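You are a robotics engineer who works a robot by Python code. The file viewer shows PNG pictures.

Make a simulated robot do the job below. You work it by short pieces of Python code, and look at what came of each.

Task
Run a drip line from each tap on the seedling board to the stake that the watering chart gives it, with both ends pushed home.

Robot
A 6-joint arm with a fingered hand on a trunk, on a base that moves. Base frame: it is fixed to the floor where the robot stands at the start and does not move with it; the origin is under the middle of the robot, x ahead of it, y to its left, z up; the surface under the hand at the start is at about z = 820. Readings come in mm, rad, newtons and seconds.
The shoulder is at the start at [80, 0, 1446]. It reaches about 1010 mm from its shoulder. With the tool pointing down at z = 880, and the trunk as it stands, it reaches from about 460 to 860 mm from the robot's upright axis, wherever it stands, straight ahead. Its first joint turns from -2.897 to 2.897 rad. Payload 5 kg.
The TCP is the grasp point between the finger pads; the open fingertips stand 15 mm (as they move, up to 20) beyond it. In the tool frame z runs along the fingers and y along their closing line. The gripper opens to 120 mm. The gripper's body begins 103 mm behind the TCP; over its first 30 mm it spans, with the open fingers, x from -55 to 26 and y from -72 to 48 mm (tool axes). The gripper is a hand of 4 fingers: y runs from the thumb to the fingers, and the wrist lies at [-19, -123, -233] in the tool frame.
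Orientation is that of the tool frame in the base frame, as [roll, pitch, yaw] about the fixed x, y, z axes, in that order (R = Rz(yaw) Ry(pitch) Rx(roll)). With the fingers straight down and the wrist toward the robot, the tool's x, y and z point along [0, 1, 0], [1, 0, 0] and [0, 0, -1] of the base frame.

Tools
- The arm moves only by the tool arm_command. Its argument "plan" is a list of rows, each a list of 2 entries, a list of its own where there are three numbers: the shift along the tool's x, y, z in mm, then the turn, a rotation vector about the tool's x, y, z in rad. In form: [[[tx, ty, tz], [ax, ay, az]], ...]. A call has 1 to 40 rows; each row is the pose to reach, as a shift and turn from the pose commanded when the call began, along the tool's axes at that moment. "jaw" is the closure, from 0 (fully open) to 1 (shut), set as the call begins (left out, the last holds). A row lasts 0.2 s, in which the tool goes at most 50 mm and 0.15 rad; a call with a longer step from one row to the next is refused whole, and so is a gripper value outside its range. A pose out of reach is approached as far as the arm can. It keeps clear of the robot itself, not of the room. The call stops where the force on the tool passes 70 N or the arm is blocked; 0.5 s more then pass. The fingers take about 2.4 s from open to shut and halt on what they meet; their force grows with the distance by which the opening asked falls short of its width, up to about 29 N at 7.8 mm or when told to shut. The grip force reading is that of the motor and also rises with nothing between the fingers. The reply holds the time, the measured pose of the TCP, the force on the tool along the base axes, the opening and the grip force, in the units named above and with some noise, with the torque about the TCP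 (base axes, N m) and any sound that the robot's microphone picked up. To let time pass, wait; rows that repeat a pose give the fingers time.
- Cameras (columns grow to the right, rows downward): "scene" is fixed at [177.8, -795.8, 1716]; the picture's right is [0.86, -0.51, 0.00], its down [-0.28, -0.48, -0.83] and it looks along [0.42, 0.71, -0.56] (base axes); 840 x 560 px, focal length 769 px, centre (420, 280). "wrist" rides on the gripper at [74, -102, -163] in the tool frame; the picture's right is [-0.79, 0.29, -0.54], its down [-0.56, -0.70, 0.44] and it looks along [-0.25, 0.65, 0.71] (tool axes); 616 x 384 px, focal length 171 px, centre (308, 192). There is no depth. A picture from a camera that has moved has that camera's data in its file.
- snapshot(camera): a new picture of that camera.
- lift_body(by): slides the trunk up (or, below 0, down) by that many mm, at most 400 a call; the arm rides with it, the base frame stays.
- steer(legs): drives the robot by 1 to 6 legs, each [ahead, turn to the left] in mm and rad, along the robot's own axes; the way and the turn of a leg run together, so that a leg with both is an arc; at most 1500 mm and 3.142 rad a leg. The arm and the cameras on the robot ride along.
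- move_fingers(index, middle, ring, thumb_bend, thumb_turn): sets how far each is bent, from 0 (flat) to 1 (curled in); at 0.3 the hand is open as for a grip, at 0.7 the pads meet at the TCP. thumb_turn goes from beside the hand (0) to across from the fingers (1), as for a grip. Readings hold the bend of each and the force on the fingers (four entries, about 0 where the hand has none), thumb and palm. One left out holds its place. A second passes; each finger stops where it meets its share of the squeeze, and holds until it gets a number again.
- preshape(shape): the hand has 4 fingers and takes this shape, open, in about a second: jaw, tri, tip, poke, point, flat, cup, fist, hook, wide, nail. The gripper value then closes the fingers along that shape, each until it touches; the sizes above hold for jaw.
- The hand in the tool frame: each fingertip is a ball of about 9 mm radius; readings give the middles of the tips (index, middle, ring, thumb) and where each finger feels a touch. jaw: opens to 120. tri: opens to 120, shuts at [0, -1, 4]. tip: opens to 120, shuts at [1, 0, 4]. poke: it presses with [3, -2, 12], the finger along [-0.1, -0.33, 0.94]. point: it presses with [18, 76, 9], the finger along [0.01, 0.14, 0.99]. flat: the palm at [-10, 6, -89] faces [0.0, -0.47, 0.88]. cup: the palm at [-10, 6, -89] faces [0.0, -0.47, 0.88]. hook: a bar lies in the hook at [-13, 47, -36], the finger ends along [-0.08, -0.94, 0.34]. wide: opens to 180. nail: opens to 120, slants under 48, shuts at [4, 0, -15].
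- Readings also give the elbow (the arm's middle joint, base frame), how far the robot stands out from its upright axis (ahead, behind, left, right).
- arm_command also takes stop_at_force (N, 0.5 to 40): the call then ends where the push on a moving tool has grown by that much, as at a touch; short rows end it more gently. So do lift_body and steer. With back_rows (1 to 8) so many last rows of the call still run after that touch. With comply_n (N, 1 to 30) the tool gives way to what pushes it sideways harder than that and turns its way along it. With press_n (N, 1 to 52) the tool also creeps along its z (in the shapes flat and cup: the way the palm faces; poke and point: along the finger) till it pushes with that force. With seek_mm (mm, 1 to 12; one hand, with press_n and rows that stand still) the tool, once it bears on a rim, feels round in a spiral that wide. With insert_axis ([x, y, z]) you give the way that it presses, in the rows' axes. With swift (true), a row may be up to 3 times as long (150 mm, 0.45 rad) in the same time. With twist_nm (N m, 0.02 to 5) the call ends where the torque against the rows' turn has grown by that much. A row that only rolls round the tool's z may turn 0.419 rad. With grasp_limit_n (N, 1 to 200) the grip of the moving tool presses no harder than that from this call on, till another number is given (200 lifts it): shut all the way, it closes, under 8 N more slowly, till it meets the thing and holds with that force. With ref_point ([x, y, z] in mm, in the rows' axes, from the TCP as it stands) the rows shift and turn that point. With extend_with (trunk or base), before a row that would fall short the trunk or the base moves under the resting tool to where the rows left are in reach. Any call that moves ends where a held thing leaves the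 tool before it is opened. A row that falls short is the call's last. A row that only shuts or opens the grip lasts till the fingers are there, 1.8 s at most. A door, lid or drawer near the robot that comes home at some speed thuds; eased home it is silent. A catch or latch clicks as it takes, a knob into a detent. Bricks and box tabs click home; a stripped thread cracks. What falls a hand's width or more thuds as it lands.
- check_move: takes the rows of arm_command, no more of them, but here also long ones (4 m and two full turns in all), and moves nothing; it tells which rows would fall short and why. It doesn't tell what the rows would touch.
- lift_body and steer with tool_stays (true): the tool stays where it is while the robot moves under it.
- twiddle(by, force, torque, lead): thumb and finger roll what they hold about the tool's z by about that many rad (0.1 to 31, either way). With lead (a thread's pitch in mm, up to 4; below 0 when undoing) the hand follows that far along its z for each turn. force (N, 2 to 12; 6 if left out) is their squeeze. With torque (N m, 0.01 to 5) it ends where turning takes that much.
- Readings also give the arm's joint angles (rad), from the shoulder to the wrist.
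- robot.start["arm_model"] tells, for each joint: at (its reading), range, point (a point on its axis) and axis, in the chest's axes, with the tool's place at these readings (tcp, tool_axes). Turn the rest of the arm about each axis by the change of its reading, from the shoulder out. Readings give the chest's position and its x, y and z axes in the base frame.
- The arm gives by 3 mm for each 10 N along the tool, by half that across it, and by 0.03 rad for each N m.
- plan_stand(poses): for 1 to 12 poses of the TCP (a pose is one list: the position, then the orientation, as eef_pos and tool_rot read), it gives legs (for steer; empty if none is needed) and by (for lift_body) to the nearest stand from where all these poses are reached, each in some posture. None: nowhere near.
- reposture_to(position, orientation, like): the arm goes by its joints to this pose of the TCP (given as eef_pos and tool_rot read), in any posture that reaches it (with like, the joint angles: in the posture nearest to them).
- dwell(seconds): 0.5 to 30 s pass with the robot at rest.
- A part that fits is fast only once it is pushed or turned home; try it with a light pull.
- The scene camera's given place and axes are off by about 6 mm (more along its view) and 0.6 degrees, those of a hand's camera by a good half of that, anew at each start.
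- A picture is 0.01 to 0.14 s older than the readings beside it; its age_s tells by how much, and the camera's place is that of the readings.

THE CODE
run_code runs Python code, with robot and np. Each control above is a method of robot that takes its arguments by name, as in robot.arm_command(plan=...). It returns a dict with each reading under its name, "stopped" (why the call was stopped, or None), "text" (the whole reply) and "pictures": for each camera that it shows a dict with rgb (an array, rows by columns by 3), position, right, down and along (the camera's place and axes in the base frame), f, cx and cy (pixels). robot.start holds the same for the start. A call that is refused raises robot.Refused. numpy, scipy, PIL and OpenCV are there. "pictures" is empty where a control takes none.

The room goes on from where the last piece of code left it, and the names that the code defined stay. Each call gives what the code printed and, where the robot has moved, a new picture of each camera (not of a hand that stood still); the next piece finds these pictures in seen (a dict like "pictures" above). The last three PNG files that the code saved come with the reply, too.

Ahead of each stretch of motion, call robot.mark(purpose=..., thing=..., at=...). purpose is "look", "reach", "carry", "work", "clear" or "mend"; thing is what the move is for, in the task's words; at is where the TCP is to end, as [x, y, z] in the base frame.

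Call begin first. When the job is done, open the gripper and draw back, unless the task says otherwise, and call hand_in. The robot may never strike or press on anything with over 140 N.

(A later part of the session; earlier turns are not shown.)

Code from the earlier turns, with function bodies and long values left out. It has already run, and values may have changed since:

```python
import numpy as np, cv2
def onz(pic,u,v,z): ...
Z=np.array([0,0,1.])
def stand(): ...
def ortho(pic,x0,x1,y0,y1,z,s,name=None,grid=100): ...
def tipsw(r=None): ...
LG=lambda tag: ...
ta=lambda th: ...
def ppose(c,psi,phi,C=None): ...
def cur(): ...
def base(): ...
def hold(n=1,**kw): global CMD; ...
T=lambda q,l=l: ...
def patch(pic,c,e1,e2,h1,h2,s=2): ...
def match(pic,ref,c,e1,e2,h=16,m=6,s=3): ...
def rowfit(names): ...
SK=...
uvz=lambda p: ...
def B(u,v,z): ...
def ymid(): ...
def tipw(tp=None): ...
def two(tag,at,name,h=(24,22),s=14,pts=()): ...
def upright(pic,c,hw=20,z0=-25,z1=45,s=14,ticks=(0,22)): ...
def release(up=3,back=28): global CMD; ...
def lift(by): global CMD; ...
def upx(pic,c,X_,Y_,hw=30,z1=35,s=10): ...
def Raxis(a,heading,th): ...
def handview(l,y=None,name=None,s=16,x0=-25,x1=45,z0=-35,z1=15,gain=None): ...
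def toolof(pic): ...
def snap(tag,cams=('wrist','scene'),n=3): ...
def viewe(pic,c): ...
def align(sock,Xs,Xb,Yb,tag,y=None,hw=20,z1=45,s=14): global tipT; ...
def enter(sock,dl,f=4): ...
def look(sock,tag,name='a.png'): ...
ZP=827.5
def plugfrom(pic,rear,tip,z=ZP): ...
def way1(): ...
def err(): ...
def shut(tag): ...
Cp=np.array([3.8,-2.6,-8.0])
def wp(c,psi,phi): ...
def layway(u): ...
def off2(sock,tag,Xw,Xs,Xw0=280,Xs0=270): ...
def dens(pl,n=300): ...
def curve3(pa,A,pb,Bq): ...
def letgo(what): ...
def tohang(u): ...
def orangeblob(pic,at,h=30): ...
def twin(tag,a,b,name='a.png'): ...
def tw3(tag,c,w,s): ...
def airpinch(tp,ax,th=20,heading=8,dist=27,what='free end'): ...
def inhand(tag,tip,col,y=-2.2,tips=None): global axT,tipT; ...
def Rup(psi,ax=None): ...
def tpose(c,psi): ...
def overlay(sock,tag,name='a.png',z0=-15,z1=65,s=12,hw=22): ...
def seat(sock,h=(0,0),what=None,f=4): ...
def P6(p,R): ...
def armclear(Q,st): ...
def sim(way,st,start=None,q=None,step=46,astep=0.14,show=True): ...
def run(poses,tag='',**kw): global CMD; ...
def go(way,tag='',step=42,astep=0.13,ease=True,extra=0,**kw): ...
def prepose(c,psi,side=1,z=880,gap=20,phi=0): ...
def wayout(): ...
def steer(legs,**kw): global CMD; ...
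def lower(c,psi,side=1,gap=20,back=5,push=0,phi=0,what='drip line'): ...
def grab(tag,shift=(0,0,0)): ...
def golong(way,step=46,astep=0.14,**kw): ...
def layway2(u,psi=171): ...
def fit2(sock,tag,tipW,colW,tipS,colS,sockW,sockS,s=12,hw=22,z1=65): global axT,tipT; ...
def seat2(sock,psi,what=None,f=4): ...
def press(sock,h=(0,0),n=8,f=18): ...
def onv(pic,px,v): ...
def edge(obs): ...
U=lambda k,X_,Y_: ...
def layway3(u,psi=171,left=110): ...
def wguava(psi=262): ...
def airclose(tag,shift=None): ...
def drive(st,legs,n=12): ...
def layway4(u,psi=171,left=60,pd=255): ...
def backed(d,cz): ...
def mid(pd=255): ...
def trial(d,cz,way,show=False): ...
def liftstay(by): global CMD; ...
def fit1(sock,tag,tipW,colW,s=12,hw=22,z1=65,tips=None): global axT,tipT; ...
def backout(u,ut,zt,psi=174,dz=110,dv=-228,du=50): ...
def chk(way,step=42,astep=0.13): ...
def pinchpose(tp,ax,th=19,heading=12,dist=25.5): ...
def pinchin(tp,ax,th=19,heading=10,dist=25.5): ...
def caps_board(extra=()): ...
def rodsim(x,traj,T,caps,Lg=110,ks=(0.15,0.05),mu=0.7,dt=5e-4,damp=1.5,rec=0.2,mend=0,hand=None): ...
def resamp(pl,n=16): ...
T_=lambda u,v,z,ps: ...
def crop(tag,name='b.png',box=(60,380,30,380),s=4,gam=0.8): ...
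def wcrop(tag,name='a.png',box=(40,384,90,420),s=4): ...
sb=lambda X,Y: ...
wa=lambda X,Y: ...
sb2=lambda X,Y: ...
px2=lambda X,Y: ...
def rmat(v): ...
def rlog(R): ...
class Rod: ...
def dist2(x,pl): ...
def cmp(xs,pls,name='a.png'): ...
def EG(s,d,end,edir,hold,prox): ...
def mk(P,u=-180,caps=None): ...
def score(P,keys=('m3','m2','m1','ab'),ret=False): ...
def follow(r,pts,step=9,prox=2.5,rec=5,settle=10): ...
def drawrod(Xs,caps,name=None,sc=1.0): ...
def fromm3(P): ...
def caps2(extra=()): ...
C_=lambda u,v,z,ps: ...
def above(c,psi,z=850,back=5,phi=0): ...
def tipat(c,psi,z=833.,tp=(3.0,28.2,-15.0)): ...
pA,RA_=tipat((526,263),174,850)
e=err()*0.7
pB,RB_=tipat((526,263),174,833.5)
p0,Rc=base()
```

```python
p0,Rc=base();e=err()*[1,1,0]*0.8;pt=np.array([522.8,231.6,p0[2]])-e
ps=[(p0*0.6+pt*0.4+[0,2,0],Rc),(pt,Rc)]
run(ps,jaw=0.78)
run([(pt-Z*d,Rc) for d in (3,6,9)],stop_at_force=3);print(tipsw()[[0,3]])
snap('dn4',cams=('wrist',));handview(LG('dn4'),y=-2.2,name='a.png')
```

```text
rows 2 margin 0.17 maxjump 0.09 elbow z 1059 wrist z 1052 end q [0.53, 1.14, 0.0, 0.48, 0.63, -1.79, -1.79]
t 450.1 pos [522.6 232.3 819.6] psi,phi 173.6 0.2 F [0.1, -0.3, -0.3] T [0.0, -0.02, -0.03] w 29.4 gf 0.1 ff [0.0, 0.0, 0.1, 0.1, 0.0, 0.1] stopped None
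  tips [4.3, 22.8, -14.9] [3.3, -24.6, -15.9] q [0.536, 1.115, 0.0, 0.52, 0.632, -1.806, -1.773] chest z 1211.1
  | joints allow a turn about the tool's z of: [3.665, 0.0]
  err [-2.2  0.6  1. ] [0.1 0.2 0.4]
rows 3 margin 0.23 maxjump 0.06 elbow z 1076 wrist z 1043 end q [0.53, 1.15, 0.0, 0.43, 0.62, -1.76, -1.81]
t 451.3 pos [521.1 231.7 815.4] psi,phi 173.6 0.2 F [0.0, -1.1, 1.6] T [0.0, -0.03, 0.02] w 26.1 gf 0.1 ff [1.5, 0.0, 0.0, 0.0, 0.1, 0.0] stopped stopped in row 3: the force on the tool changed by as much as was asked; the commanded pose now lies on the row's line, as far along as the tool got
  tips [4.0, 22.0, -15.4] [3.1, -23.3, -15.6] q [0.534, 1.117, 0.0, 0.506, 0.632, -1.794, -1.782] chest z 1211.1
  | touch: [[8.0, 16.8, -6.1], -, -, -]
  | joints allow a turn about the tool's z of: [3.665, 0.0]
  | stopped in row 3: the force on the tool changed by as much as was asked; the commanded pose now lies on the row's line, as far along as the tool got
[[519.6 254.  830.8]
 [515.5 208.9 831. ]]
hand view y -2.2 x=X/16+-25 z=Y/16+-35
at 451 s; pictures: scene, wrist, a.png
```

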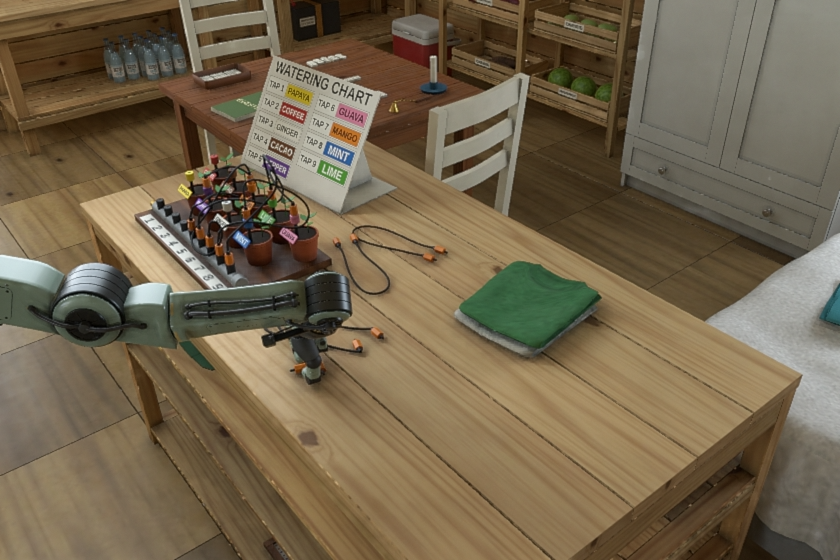

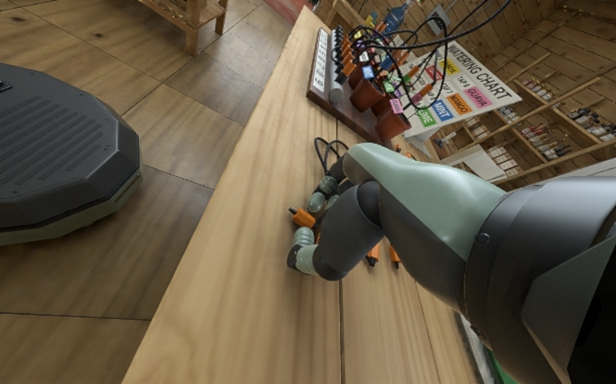

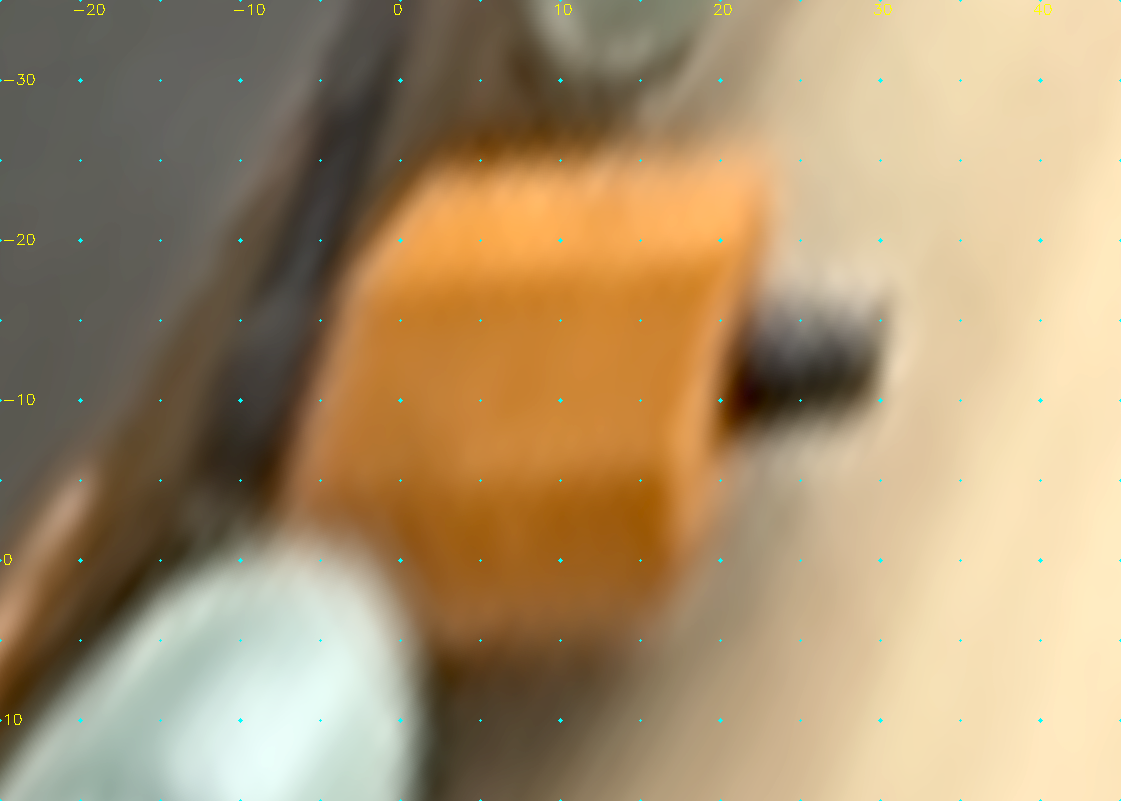

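```python
grab('lf4');wcrop('lf4',name='b.png',box=(100,330,220,420),s=6)
```

```text
rows 2 margin 0.21 maxjump 0.00 elbow z 1069 wrist z 1048 end q [0.53, 1.12, 0.0, 0.5, 0.63, -1.79, -1.78]
t 453.2 pos [521.8 231.  813.7] psi,phi 173.6 0.2 F [-0.3, 0.5, 3.0] T [0.05, 0.02, -0.02] w 10.7 gf 5.0 ff [4.6, 0.0, 0.1, 0.0, 4.0, 0.1] stopped None
  tips [5.7, 11.5, -15.0] [3.3, -17.7, -16.8] q [0.536, 1.119, 0.0, 0.499, 0.63, -1.789, -1.785] chest z 1211.1
  | mean force: [-0.6, -0.12, 3.5]
  | touch: [[5.5, 6.7, -11.6], -, -, [2.9, -9.5, -12.9]]
  | joints allow a turn about the tool's z of: [3.665, 0.0]
t 453.9 pos [521.7 231.  813.8] psi,phi 173.6 0.2 F [-0.8, 0.7, 3.2] T [0.01, 0.02, 0.01] w 8.9 gf 22.2 ff [22.8, 0.0, 0.0, 0.0, 21.7, 0.0] stopped None
  tips [5.0, 10.3, -15.6] [2.1, -18.0, -16.8] q [0.536, 1.119, 0.0, 0.499, 0.63, -1.791, -1.785] chest z 1211.1
  | mean force: [0.15, -0.15, 2.88]
  | touch: [[4.0, 5.0, -13.1], -, -, [3.5, -10.2, -13.2]]
  | joints allow a turn about the tool's z of: [3.665, 0.0]
rows 4 margin 0.13 maxjump 0.04 elbow z 1067 wrist z 1053 end q [0.54, 1.12, 0.0, 0.61, 0.65, -1.88, -1.72]
t 455.2 pos [523.  231.  848.1] psi,phi 173.6 0.2 F [0.9, 0.2, -0.9] T [-0.01, 0.01, 0.01] w 4.4 gf 19.7 ff [15.4, 0.0, 0.0, 0.0, 14.8, 0.0] stopped None
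  tips [7.5, 10.3, -13.5] [2.6, -15.5, -17.2] q [0.536, 1.115, 0.0, 0.607, 0.648, -1.873, -1.723] chest z 1211.1
  | touch: [[5.2, 4.5, -7.9], -, -, [5.8, -8.0, -10.9]]
  | joints allow a turn about the tool's z of: [3.316, 0.0]
  err [ 1.3  0.  -0.7] [0. 0. 0.]
hand view y -2.2 x=X/16+-25 z=Y/16+-35
at 455 s; pictures: scene, wrist, a.png, b.png
```

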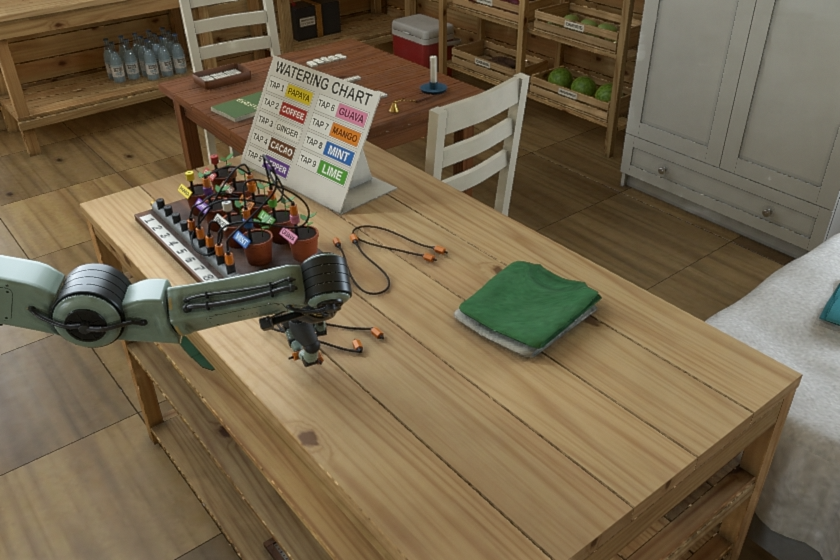

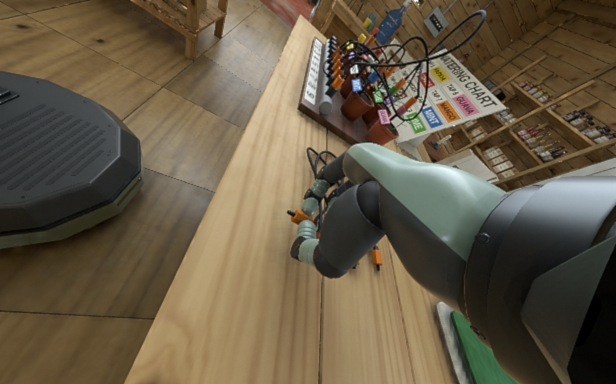

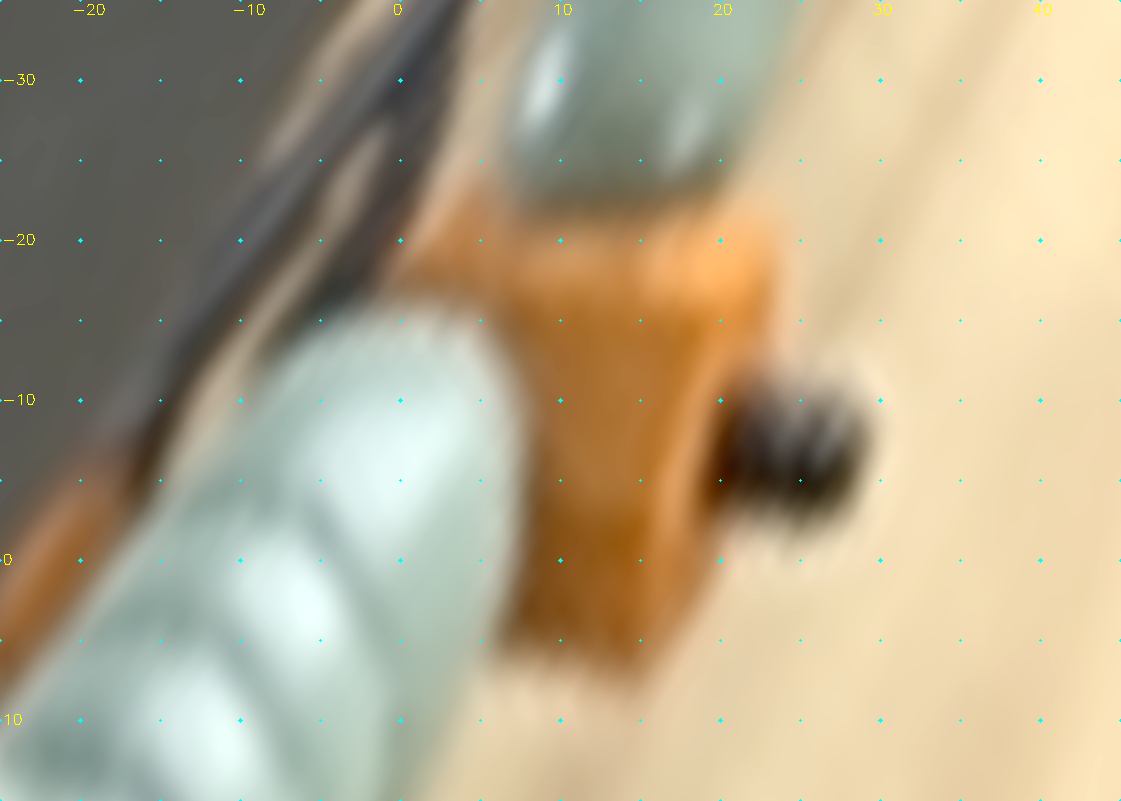

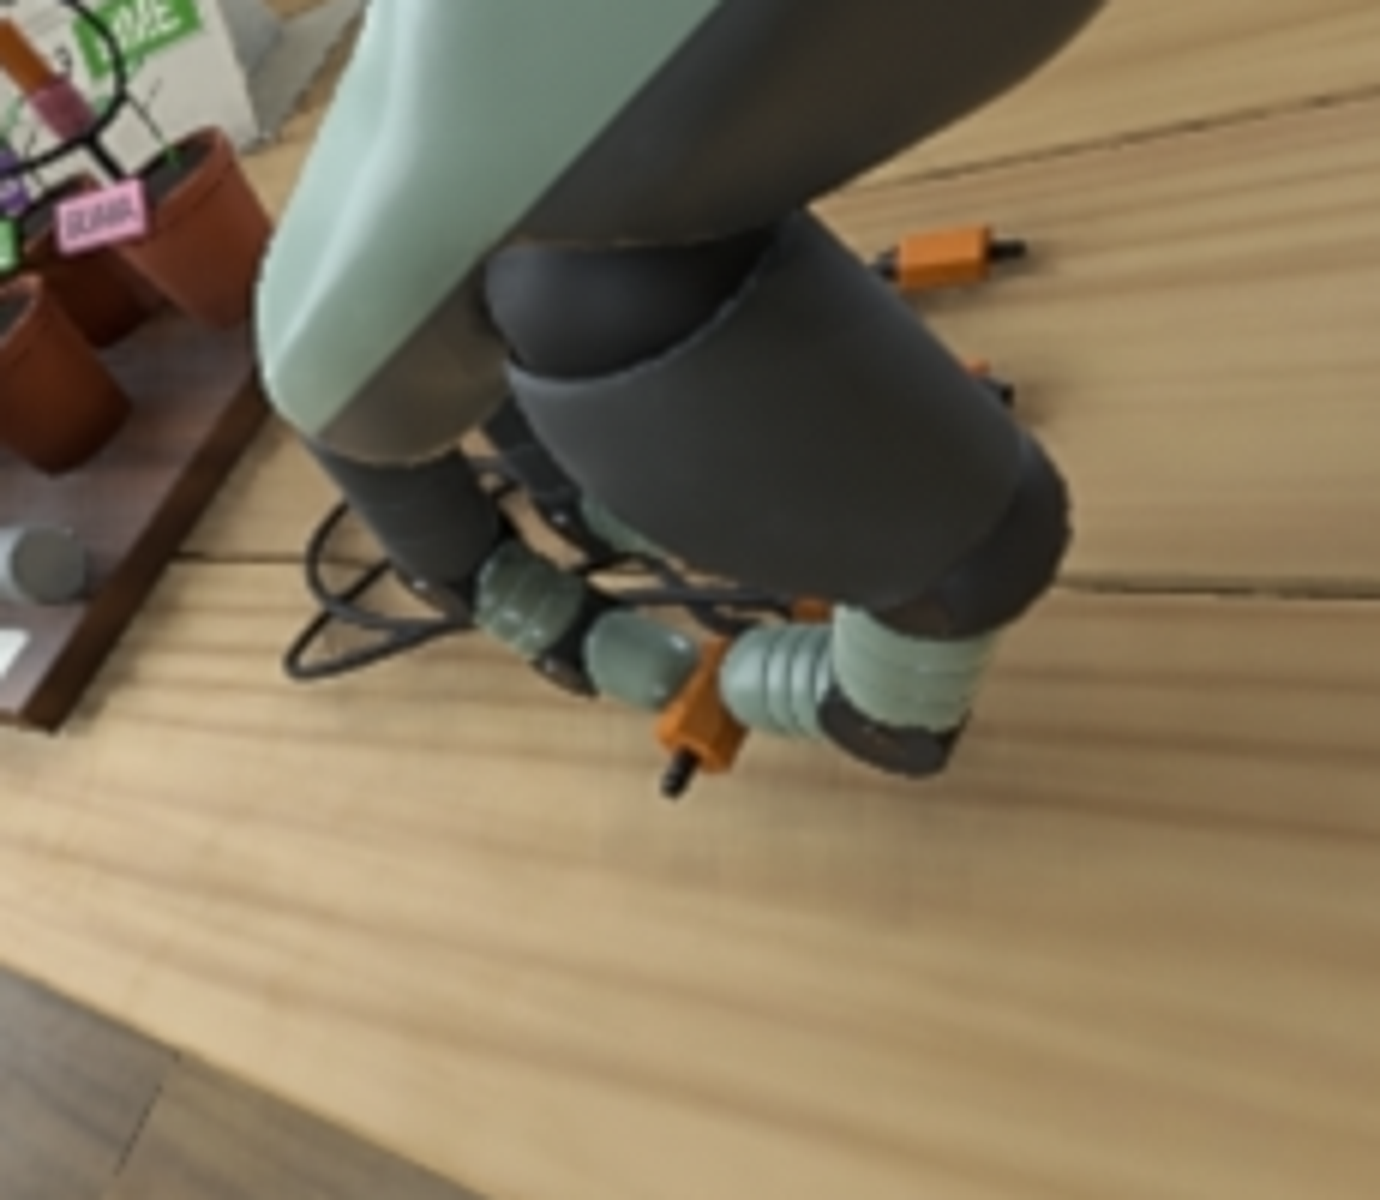

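```python
tipT=np.array([29.3,-2.2,-7.0]);axT=np.array([1,-0.03,0.04]);axT/=np.linalg.norm(axT)
CW=lambda x,y,z,ps:tpose(np.array([x,y,z-41.]),ps)
c1=cur()[0]+cur()[1]@Cp
wA=[wp(c1+[5,25,110],178,-25),wp([540,330,1130],195,-62),CW(535,385,1310,222)]
def lay5(u,left=115,psi=174):
    return [C_(30,-175,1315,245),C_(u-left+90,-205,1230,235),C_(u-left,-195,1080,205),C_(u-left+15,-135,1005,185),C_(u-28,-38,958,psi+2),tpose(B(u,0,880.8+14),psi)]
t=sim(wA,stand());r=chk(wA)
t2=sim(lay5(-225),stand(),wA[-1],t['q'])
with np.printoptions(precision=2): print(t2['Q'][::2])
```

```text
rows 14 margin 0.03 maxjump 0.25 elbow z 986 wrist z 1099 end q [0.53, 1.17, 0.0, 1.27, 1.73, -1.72, -2.21]
   clearance 202 [ 359. -167. 1073.]
every row is in reach
fingertips at the last pose, as now bent (base frame): [[524.0, 392.0, 1289.0], [495.0, 348.0, 1310.0], [492.0, 339.0, 1332.0], [538.0, 371.0, 1293.0]]
rows 24 margin 0.20 maxjump 0.25 elbow z 819 wrist z 949 end q [-0.53, 0.25, 0.0, 1.8, -0.22, -0.5, -1.33]
   clearance 122 [-160. -247.  949.]
[[ 0.54  1.15  0.    1.32  1.78 -1.75 -2.17]
 [ 0.53  1.09  0.    1.52  1.96 -1.81 -2.02]
 [ 0.48  1.01  0.    1.73  2.08 -1.78 -1.86]
 [ 0.36  0.94  0.    1.97  2.   -1.68 -1.74]
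 [ 0.19  0.86  0.    2.14  1.8  -1.62 -1.67]
 [-0.02  0.76  0.    2.25  1.53 -1.58 -1.66]
 [-0.24  0.63  0.    2.3   1.21 -1.51 -1.72]
 [-0.49  0.41  0.    2.36  0.74 -1.31 -1.77]
 [-0.72  0.23  0.    2.33  0.24 -1.01 -1.66]
 [-0.8   0.19  0.    2.15 -0.21 -0.8  -1.38]
 [-0.7   0.21  0.    1.99 -0.31 -0.67 -1.27]
 [-0.56  0.24  0.    1.84 -0.24 -0.54 -1.31]]
at 455 s; pictures: scene, wrist
```

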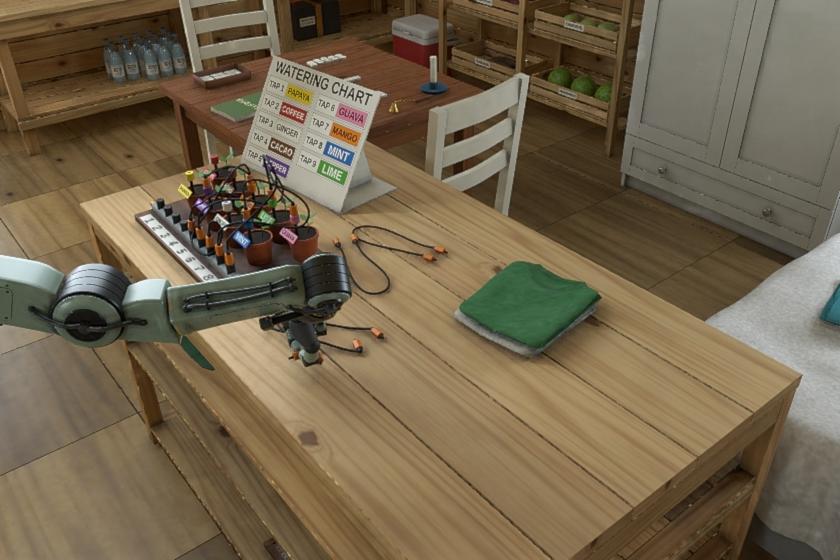

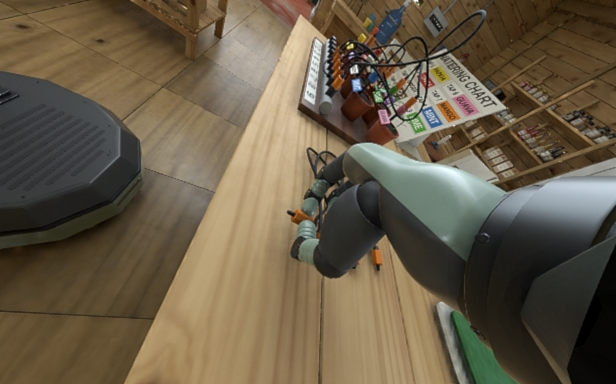

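```python
wA=[wp(c1+[5,25,85],174,-26),wp([540,330,1100],190,-64),CW(535,385,1310,222)]
t=sim(wA,stand());r=chk(wA);assert 'every row' in r['text'] and t['margin']>0.06
robot.mark(purpose='carry',thing='drip line for tap 4',at=[float(v) for v in tpose(SK['tap4']+14*Z,174)[0]])
go(wA,step=36,astep=0.12,jaw=1,grasp_limit_n=200)
snap('up4',n=1);crop('up4',box=(0,400,120,440),s=3);wcrop('up4',box=(0,384,0,400),s=3)
```

```text
rows 15 margin 0.07 maxjump 0.25 elbow z 952 wrist z 1093 end q [0.53, 1.17, 0.0, 1.27, 1.73, -1.72, -2.21]
   clearance 197 [ 358. -168. 1069.]
every row is in reach
fingertips at the last pose, as now bent (base frame): [[524.0, 392.0, 1289.0], [495.0, 348.0, 1310.0], [492.0, 339.0, 1332.0], [538.0, 371.0, 1293.0]]
rows 17 margin 0.07 maxjump 0.23 elbow z 952 wrist z 1094 end q [0.53, 1.17, 0.0, 1.27, 1.73, -1.72, -2.21]
t 459.1 pos [ 540.3  394.2 1295.7] psi,phi 222.0 -87.3 F [-0.3, 0.1, -0.5] T [-0.02, -0.02, -0.03] w 3.8 gf 28.7 ff [26.9, 0.0, 0.0, 0.0, 27.7, 0.0] stopped None
  tips [5.4, 10.7, -14.6] [4.0, -15.5, -17.0] q [0.525, 1.164, 0.0, 1.279, 1.723, -1.721, -2.206] chest z 1211.1
  | touch: [[0.7, 4.1, -7.4], -, -, [2.3, -7.8, -11.3]]
  | joints allow a turn about the tool's z of: [4.014, -0.873]
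  err [ 0.1  2.7 -2.3] [ 0.   0.4 -0.1]
at 459 s; pictures: scene, wrist, b.png, a.png
```

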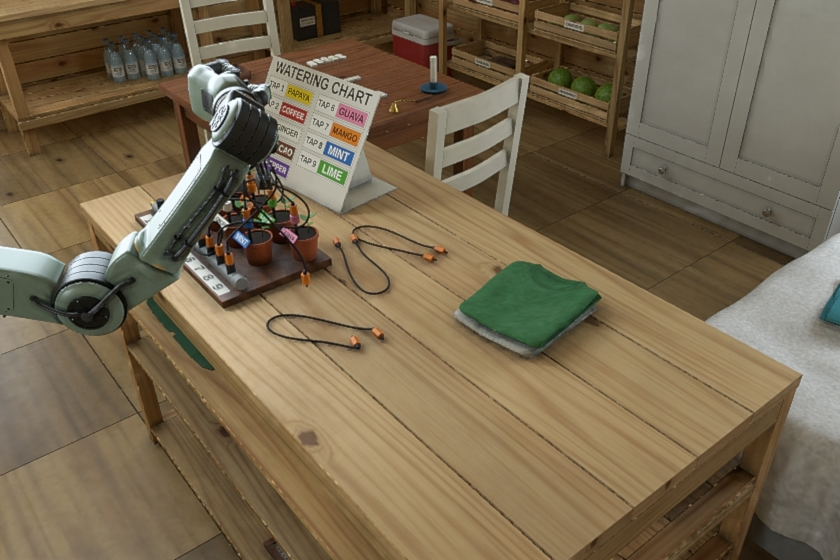

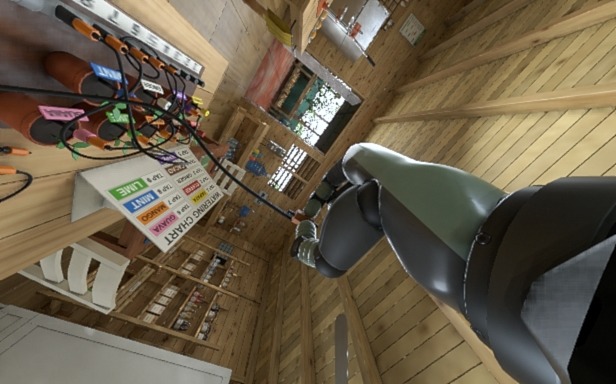

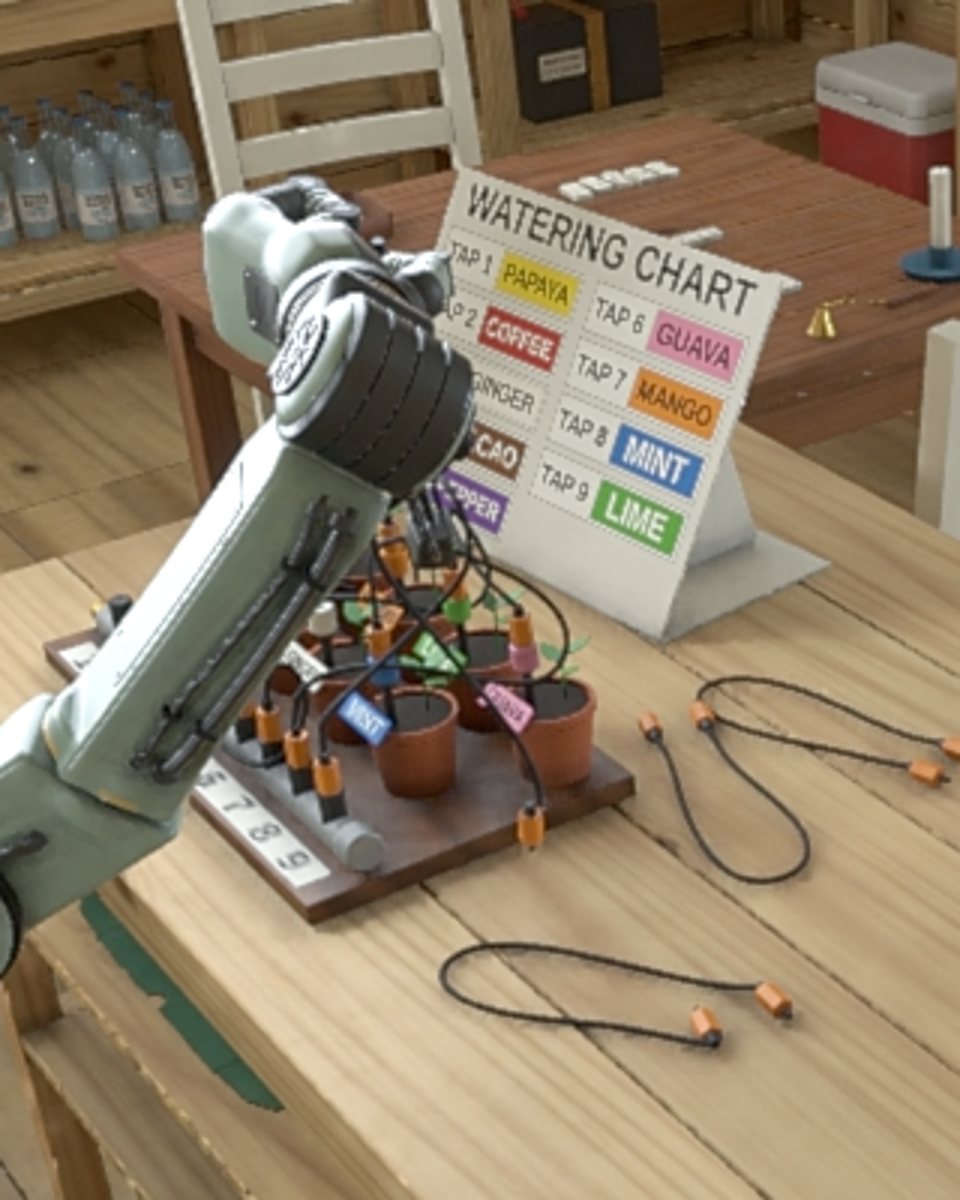

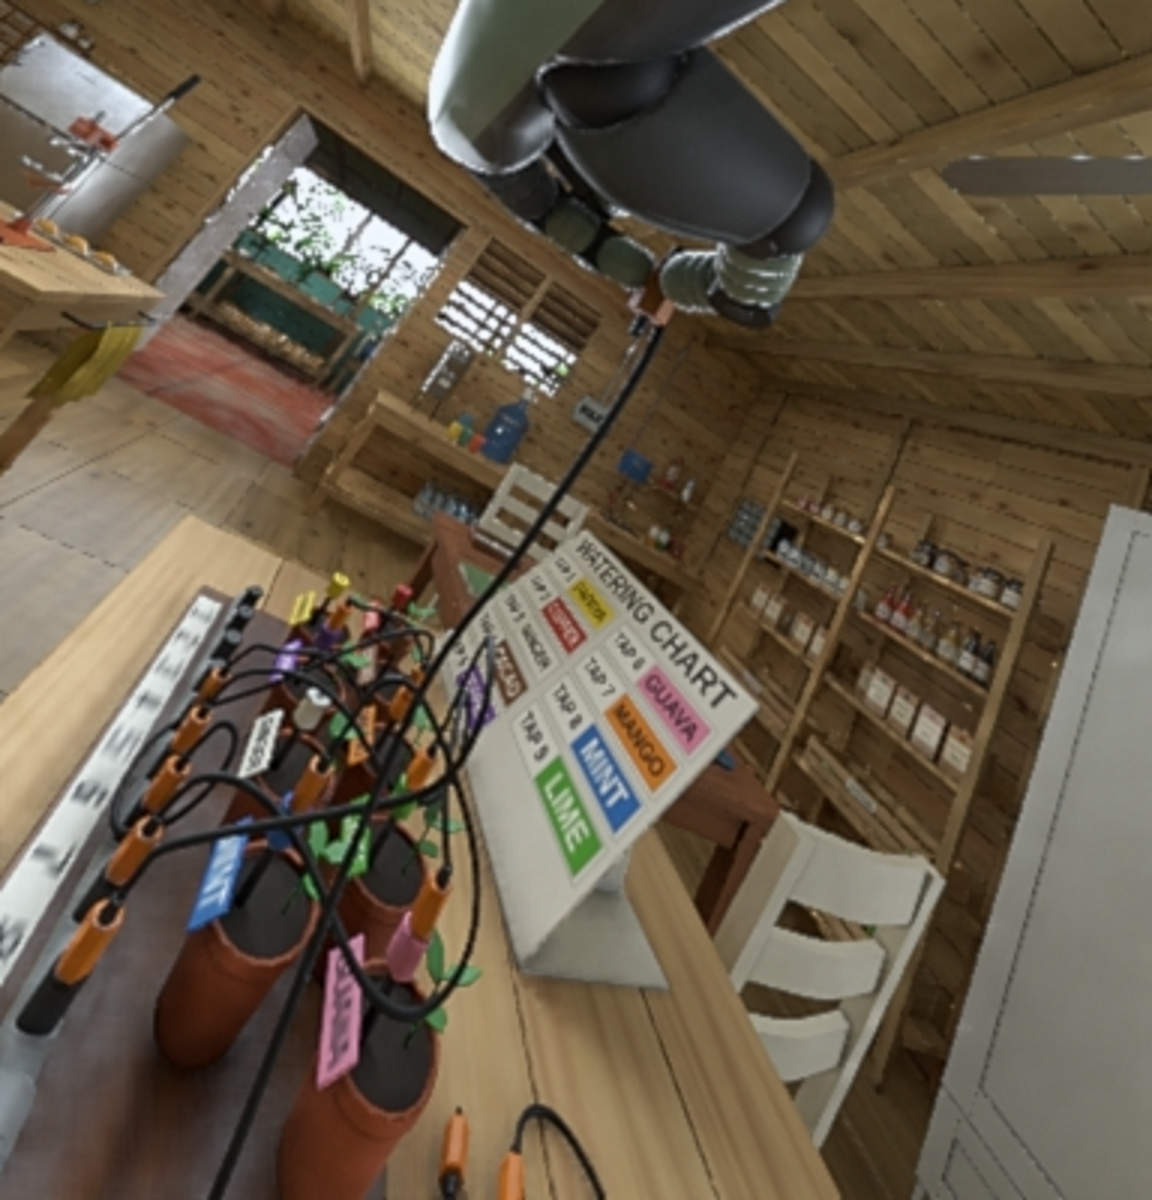

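```python
l=LG('up4');S=l['pics']['scene']
for z in (850,880,910,940): print(z,onz(S,306.5,278,z))
for k in range(3):
    snap('up4b',n=1);im=LG('up4b')['pics']['scene']['rgb'].astype(int)[255:300,285:330];m=(im[...,0]>170)&(im[...,0]-im[...,2]>110);ys,xs=np.where(m);print(xs.mean()+285,ys.mean()+255,len(xs))
curve3(l['pics']['wrist'],[(400-Y/3,X/3) for X,Y in [(450,650),(400,745),(330,920),(270,1060),(215,1195)]],S,[(120+X/3,Y/3) for X,Y in [(385,500),(375,545),(400,590),(460,665),(520,745),(540,790),(537,808)]])
print(uvz(cur()[0]))
```

```text
850 [623.7 460.5 850. ]
880 [608.  417.2 880. ]
910 [592.3 373.9 910. ]
940 [576.7 330.5 940. ]
code229:4: RuntimeWarning: Mean of empty slice.
  snap('up4b',n=1);im=LG('up4b')['pics']['scene']['rgb'].astype(int)[255:300,285:330];m=(im[...,0]>170)&(im[...,0]-im[...,2]>110);ys,xs=np.where(m);print(xs.mean()+285,ys.mean()+255,len(xs))
numpy/_core/_methods.py:144: RuntimeWarning: invalid value encountered in scalar divide
  ret = ret.dtype.type(ret / rcount)
nan nan 0
nan nan 0
nan nan 0
[]
[[-651.0, 380.0, 621.0]]
[[38.0, 89.0, 963.0]]
[[145.0, 43.0, 1018.0]]
[[189.0, 24.0, 1040.0]]
[ 160.5   22.9 1296. ]
at 463 s; pictures: none, as the robot has not moved
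```

```python
w=lay5(-225,left=160)
t=sim(w,stand());r=chk(w);assert 'every row' in r['text']
go(w,step=36,astep=0.12)
snap('t4a');overlay('tap4','t4a');crop('t4a',box=(120,400,30,330),s=4);wcrop('t4a',name='c.png',box=(0,330,190,420),s=4)
```

```text
rows 26 margin 0.20 maxjump 0.25 elbow z 823 wrist z 949 end q [-0.53, 0.25, 0.0, 1.8, -0.22, -0.5, -1.33]
   clearance 122 [-160. -247.  949.]
every row is in reach
fingertips at the last pose, as now bent (base frame): [[460.0, 785.0, 916.0], [404.0, 777.0, 934.0], [396.0, 775.0, 956.0], [455.0, 760.0, 917.0]]
rows 32 margin 0.20 maxjump 0.22 elbow z 823 wrist z 949 end q [-0.53, 0.25, 0.0, 1.8, -0.22, -0.5, -1.33]
t 470.1 pos [473.3 773.1 922. ] psi,phi 174.2 -87.8 F [-0.7, -0.1, -1.0] T [0.01, -0.01, 0.01] w 4.9 gf 29.1 ff [28.8, 0.1, 0.0, 0.0, 27.4, 0.0] stopped None
  tips [6.1, 10.8, -14.7] [4.1, -15.0, -15.7] q [-0.525, 0.244, 0.0, 1.794, -0.213, -0.492, -1.335] chest z 1211.1
  | touch: [[1.0, 3.9, -7.9], -, -, [2.7, -8.7, -11.8]]
  | joints allow a turn about the tool's z of: [0.175, -2.793]
  err [ 0.2  0.6 -1.8] [-0.2 -0.1 -0.1]
at 471 s; pictures: scene, wrist, a.png, b.png, c.png
```

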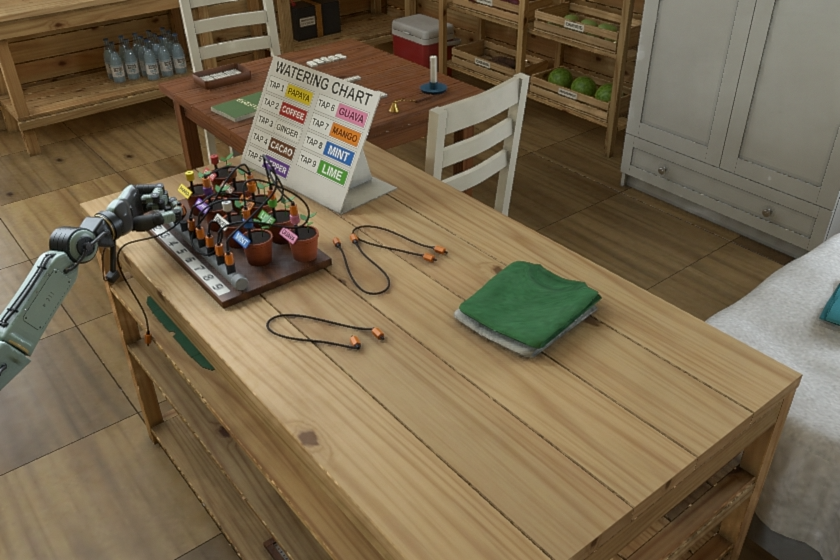

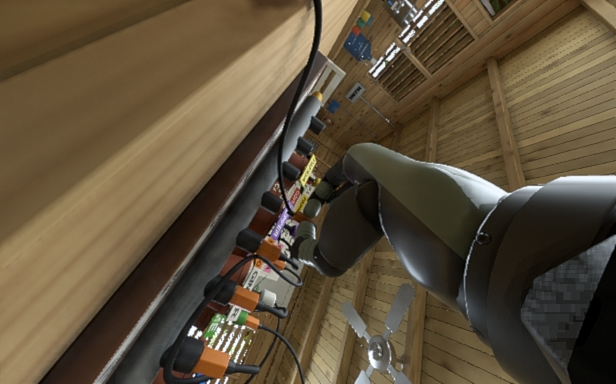

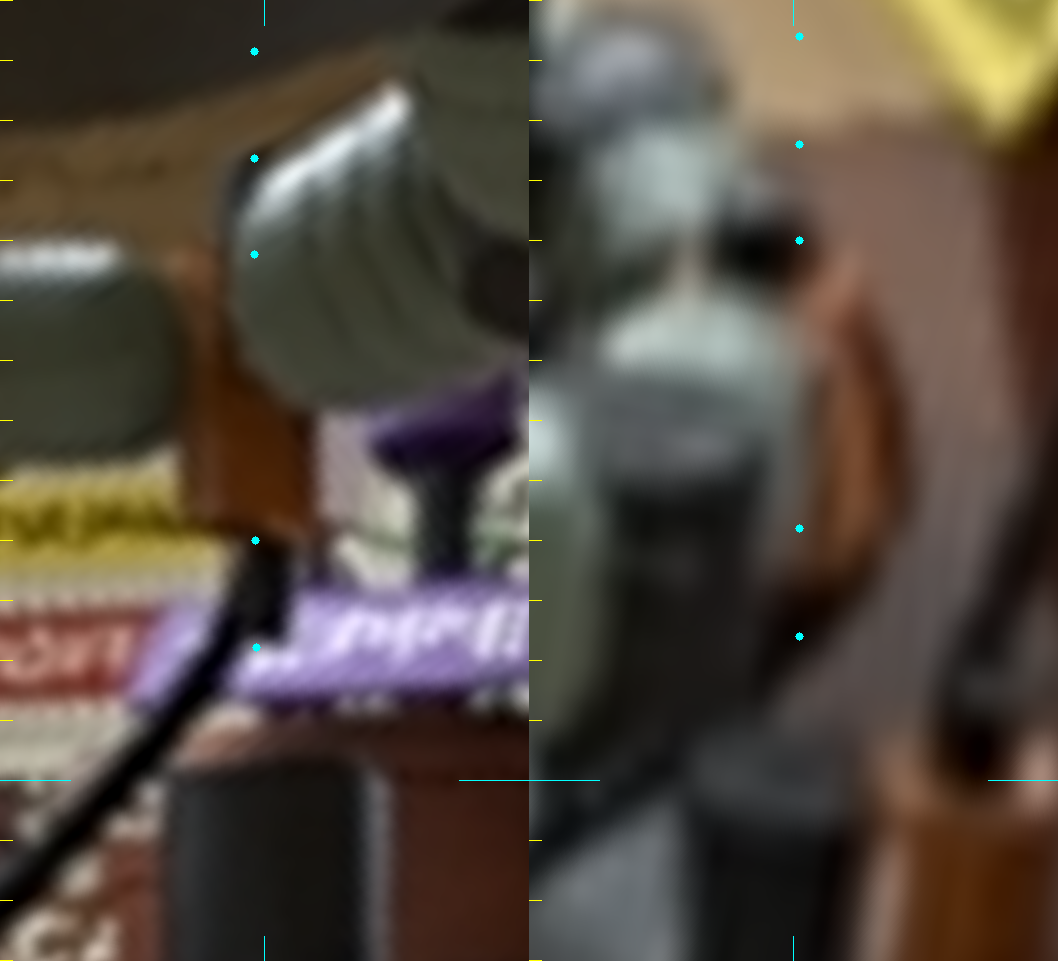

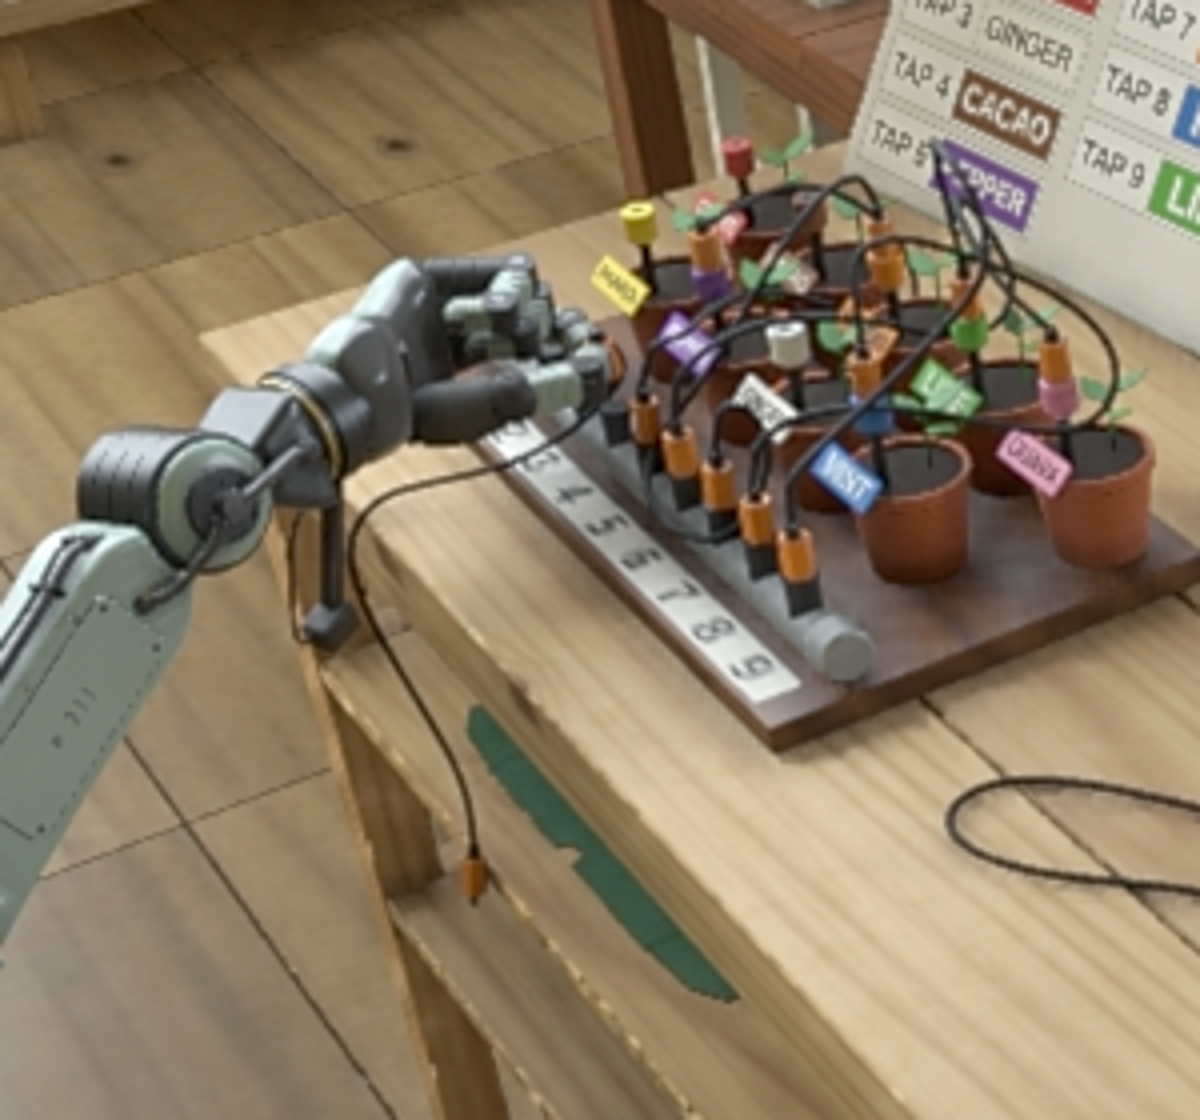

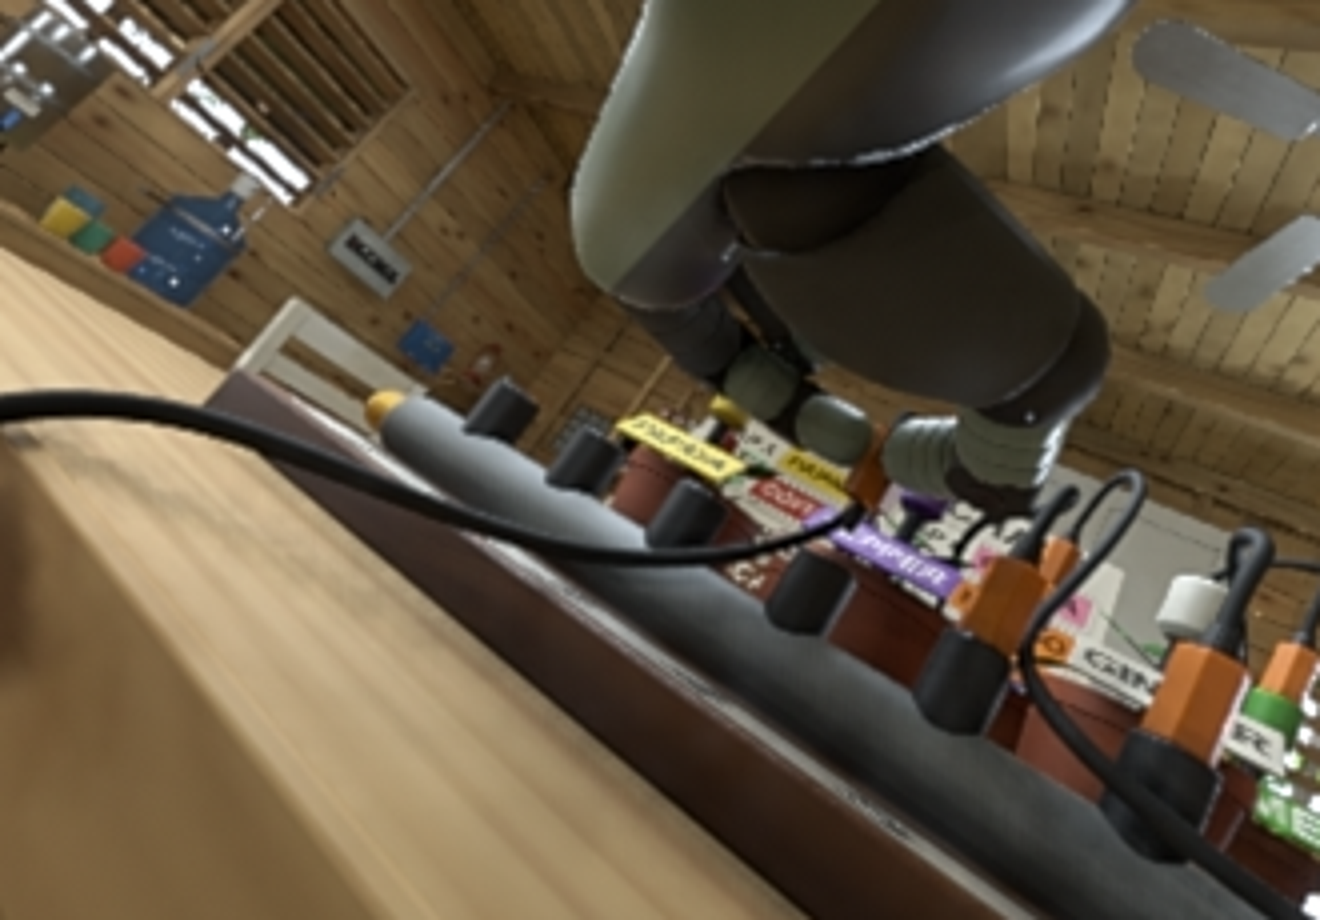

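```python
fit2('tap4','t4a',(268,640),(244,250),792,763,276,778)
d=seat2('tap4',173,what='drip line into tap 4')
snap('t4b');overlay('tap4','t4b')
```

```text
tip off [ 1.5  1.5 11.7] lean 4.4 tipT [28.9 -1.8 -6.4] pitch 6.4 side -3.1
rows 8 margin 0.76 maxjump 0.04 elbow z 826 wrist z 940 end q [-0.52, 0.24, 0.0, 1.78, -0.23, -0.52, -1.25]
t 473.1 pos [472.7 772.  905.7] psi,phi 173.0 -83.8 F [-0.9, 1.2, -1.8] T [0.04, 0.01, 0.01] w 3.7 gf 28.5 ff [28.0, 0.0, 0.0, 0.0, 29.2, 0.0] stopped stopped in row 8: the force on the tool changed by as much as was asked; the commanded pose now lies on the row's line, as far along as the tool got
  tips [4.7, 10.4, -15.1] [2.6, -15.1, -14.3] q [-0.527, 0.248, 0.0, 1.789, -0.23, -0.534, -1.258] chest z 1211.0
  | touch: [[1.4, 3.7, -9.6], -, -, [2.0, -8.4, -9.7]]
  | joints allow a turn about the tool's z of: [0.175, -2.793]
  | stopped in row 8: the force on the tool changed by as much as was asked; the commanded pose now lies on the row's line, as far along as the tool got
tip rel [-1.5  0.5 -3.2] axis [0.0, -0.01, -1.0]
at 473 s; pictures: scene, wrist, a.png
```

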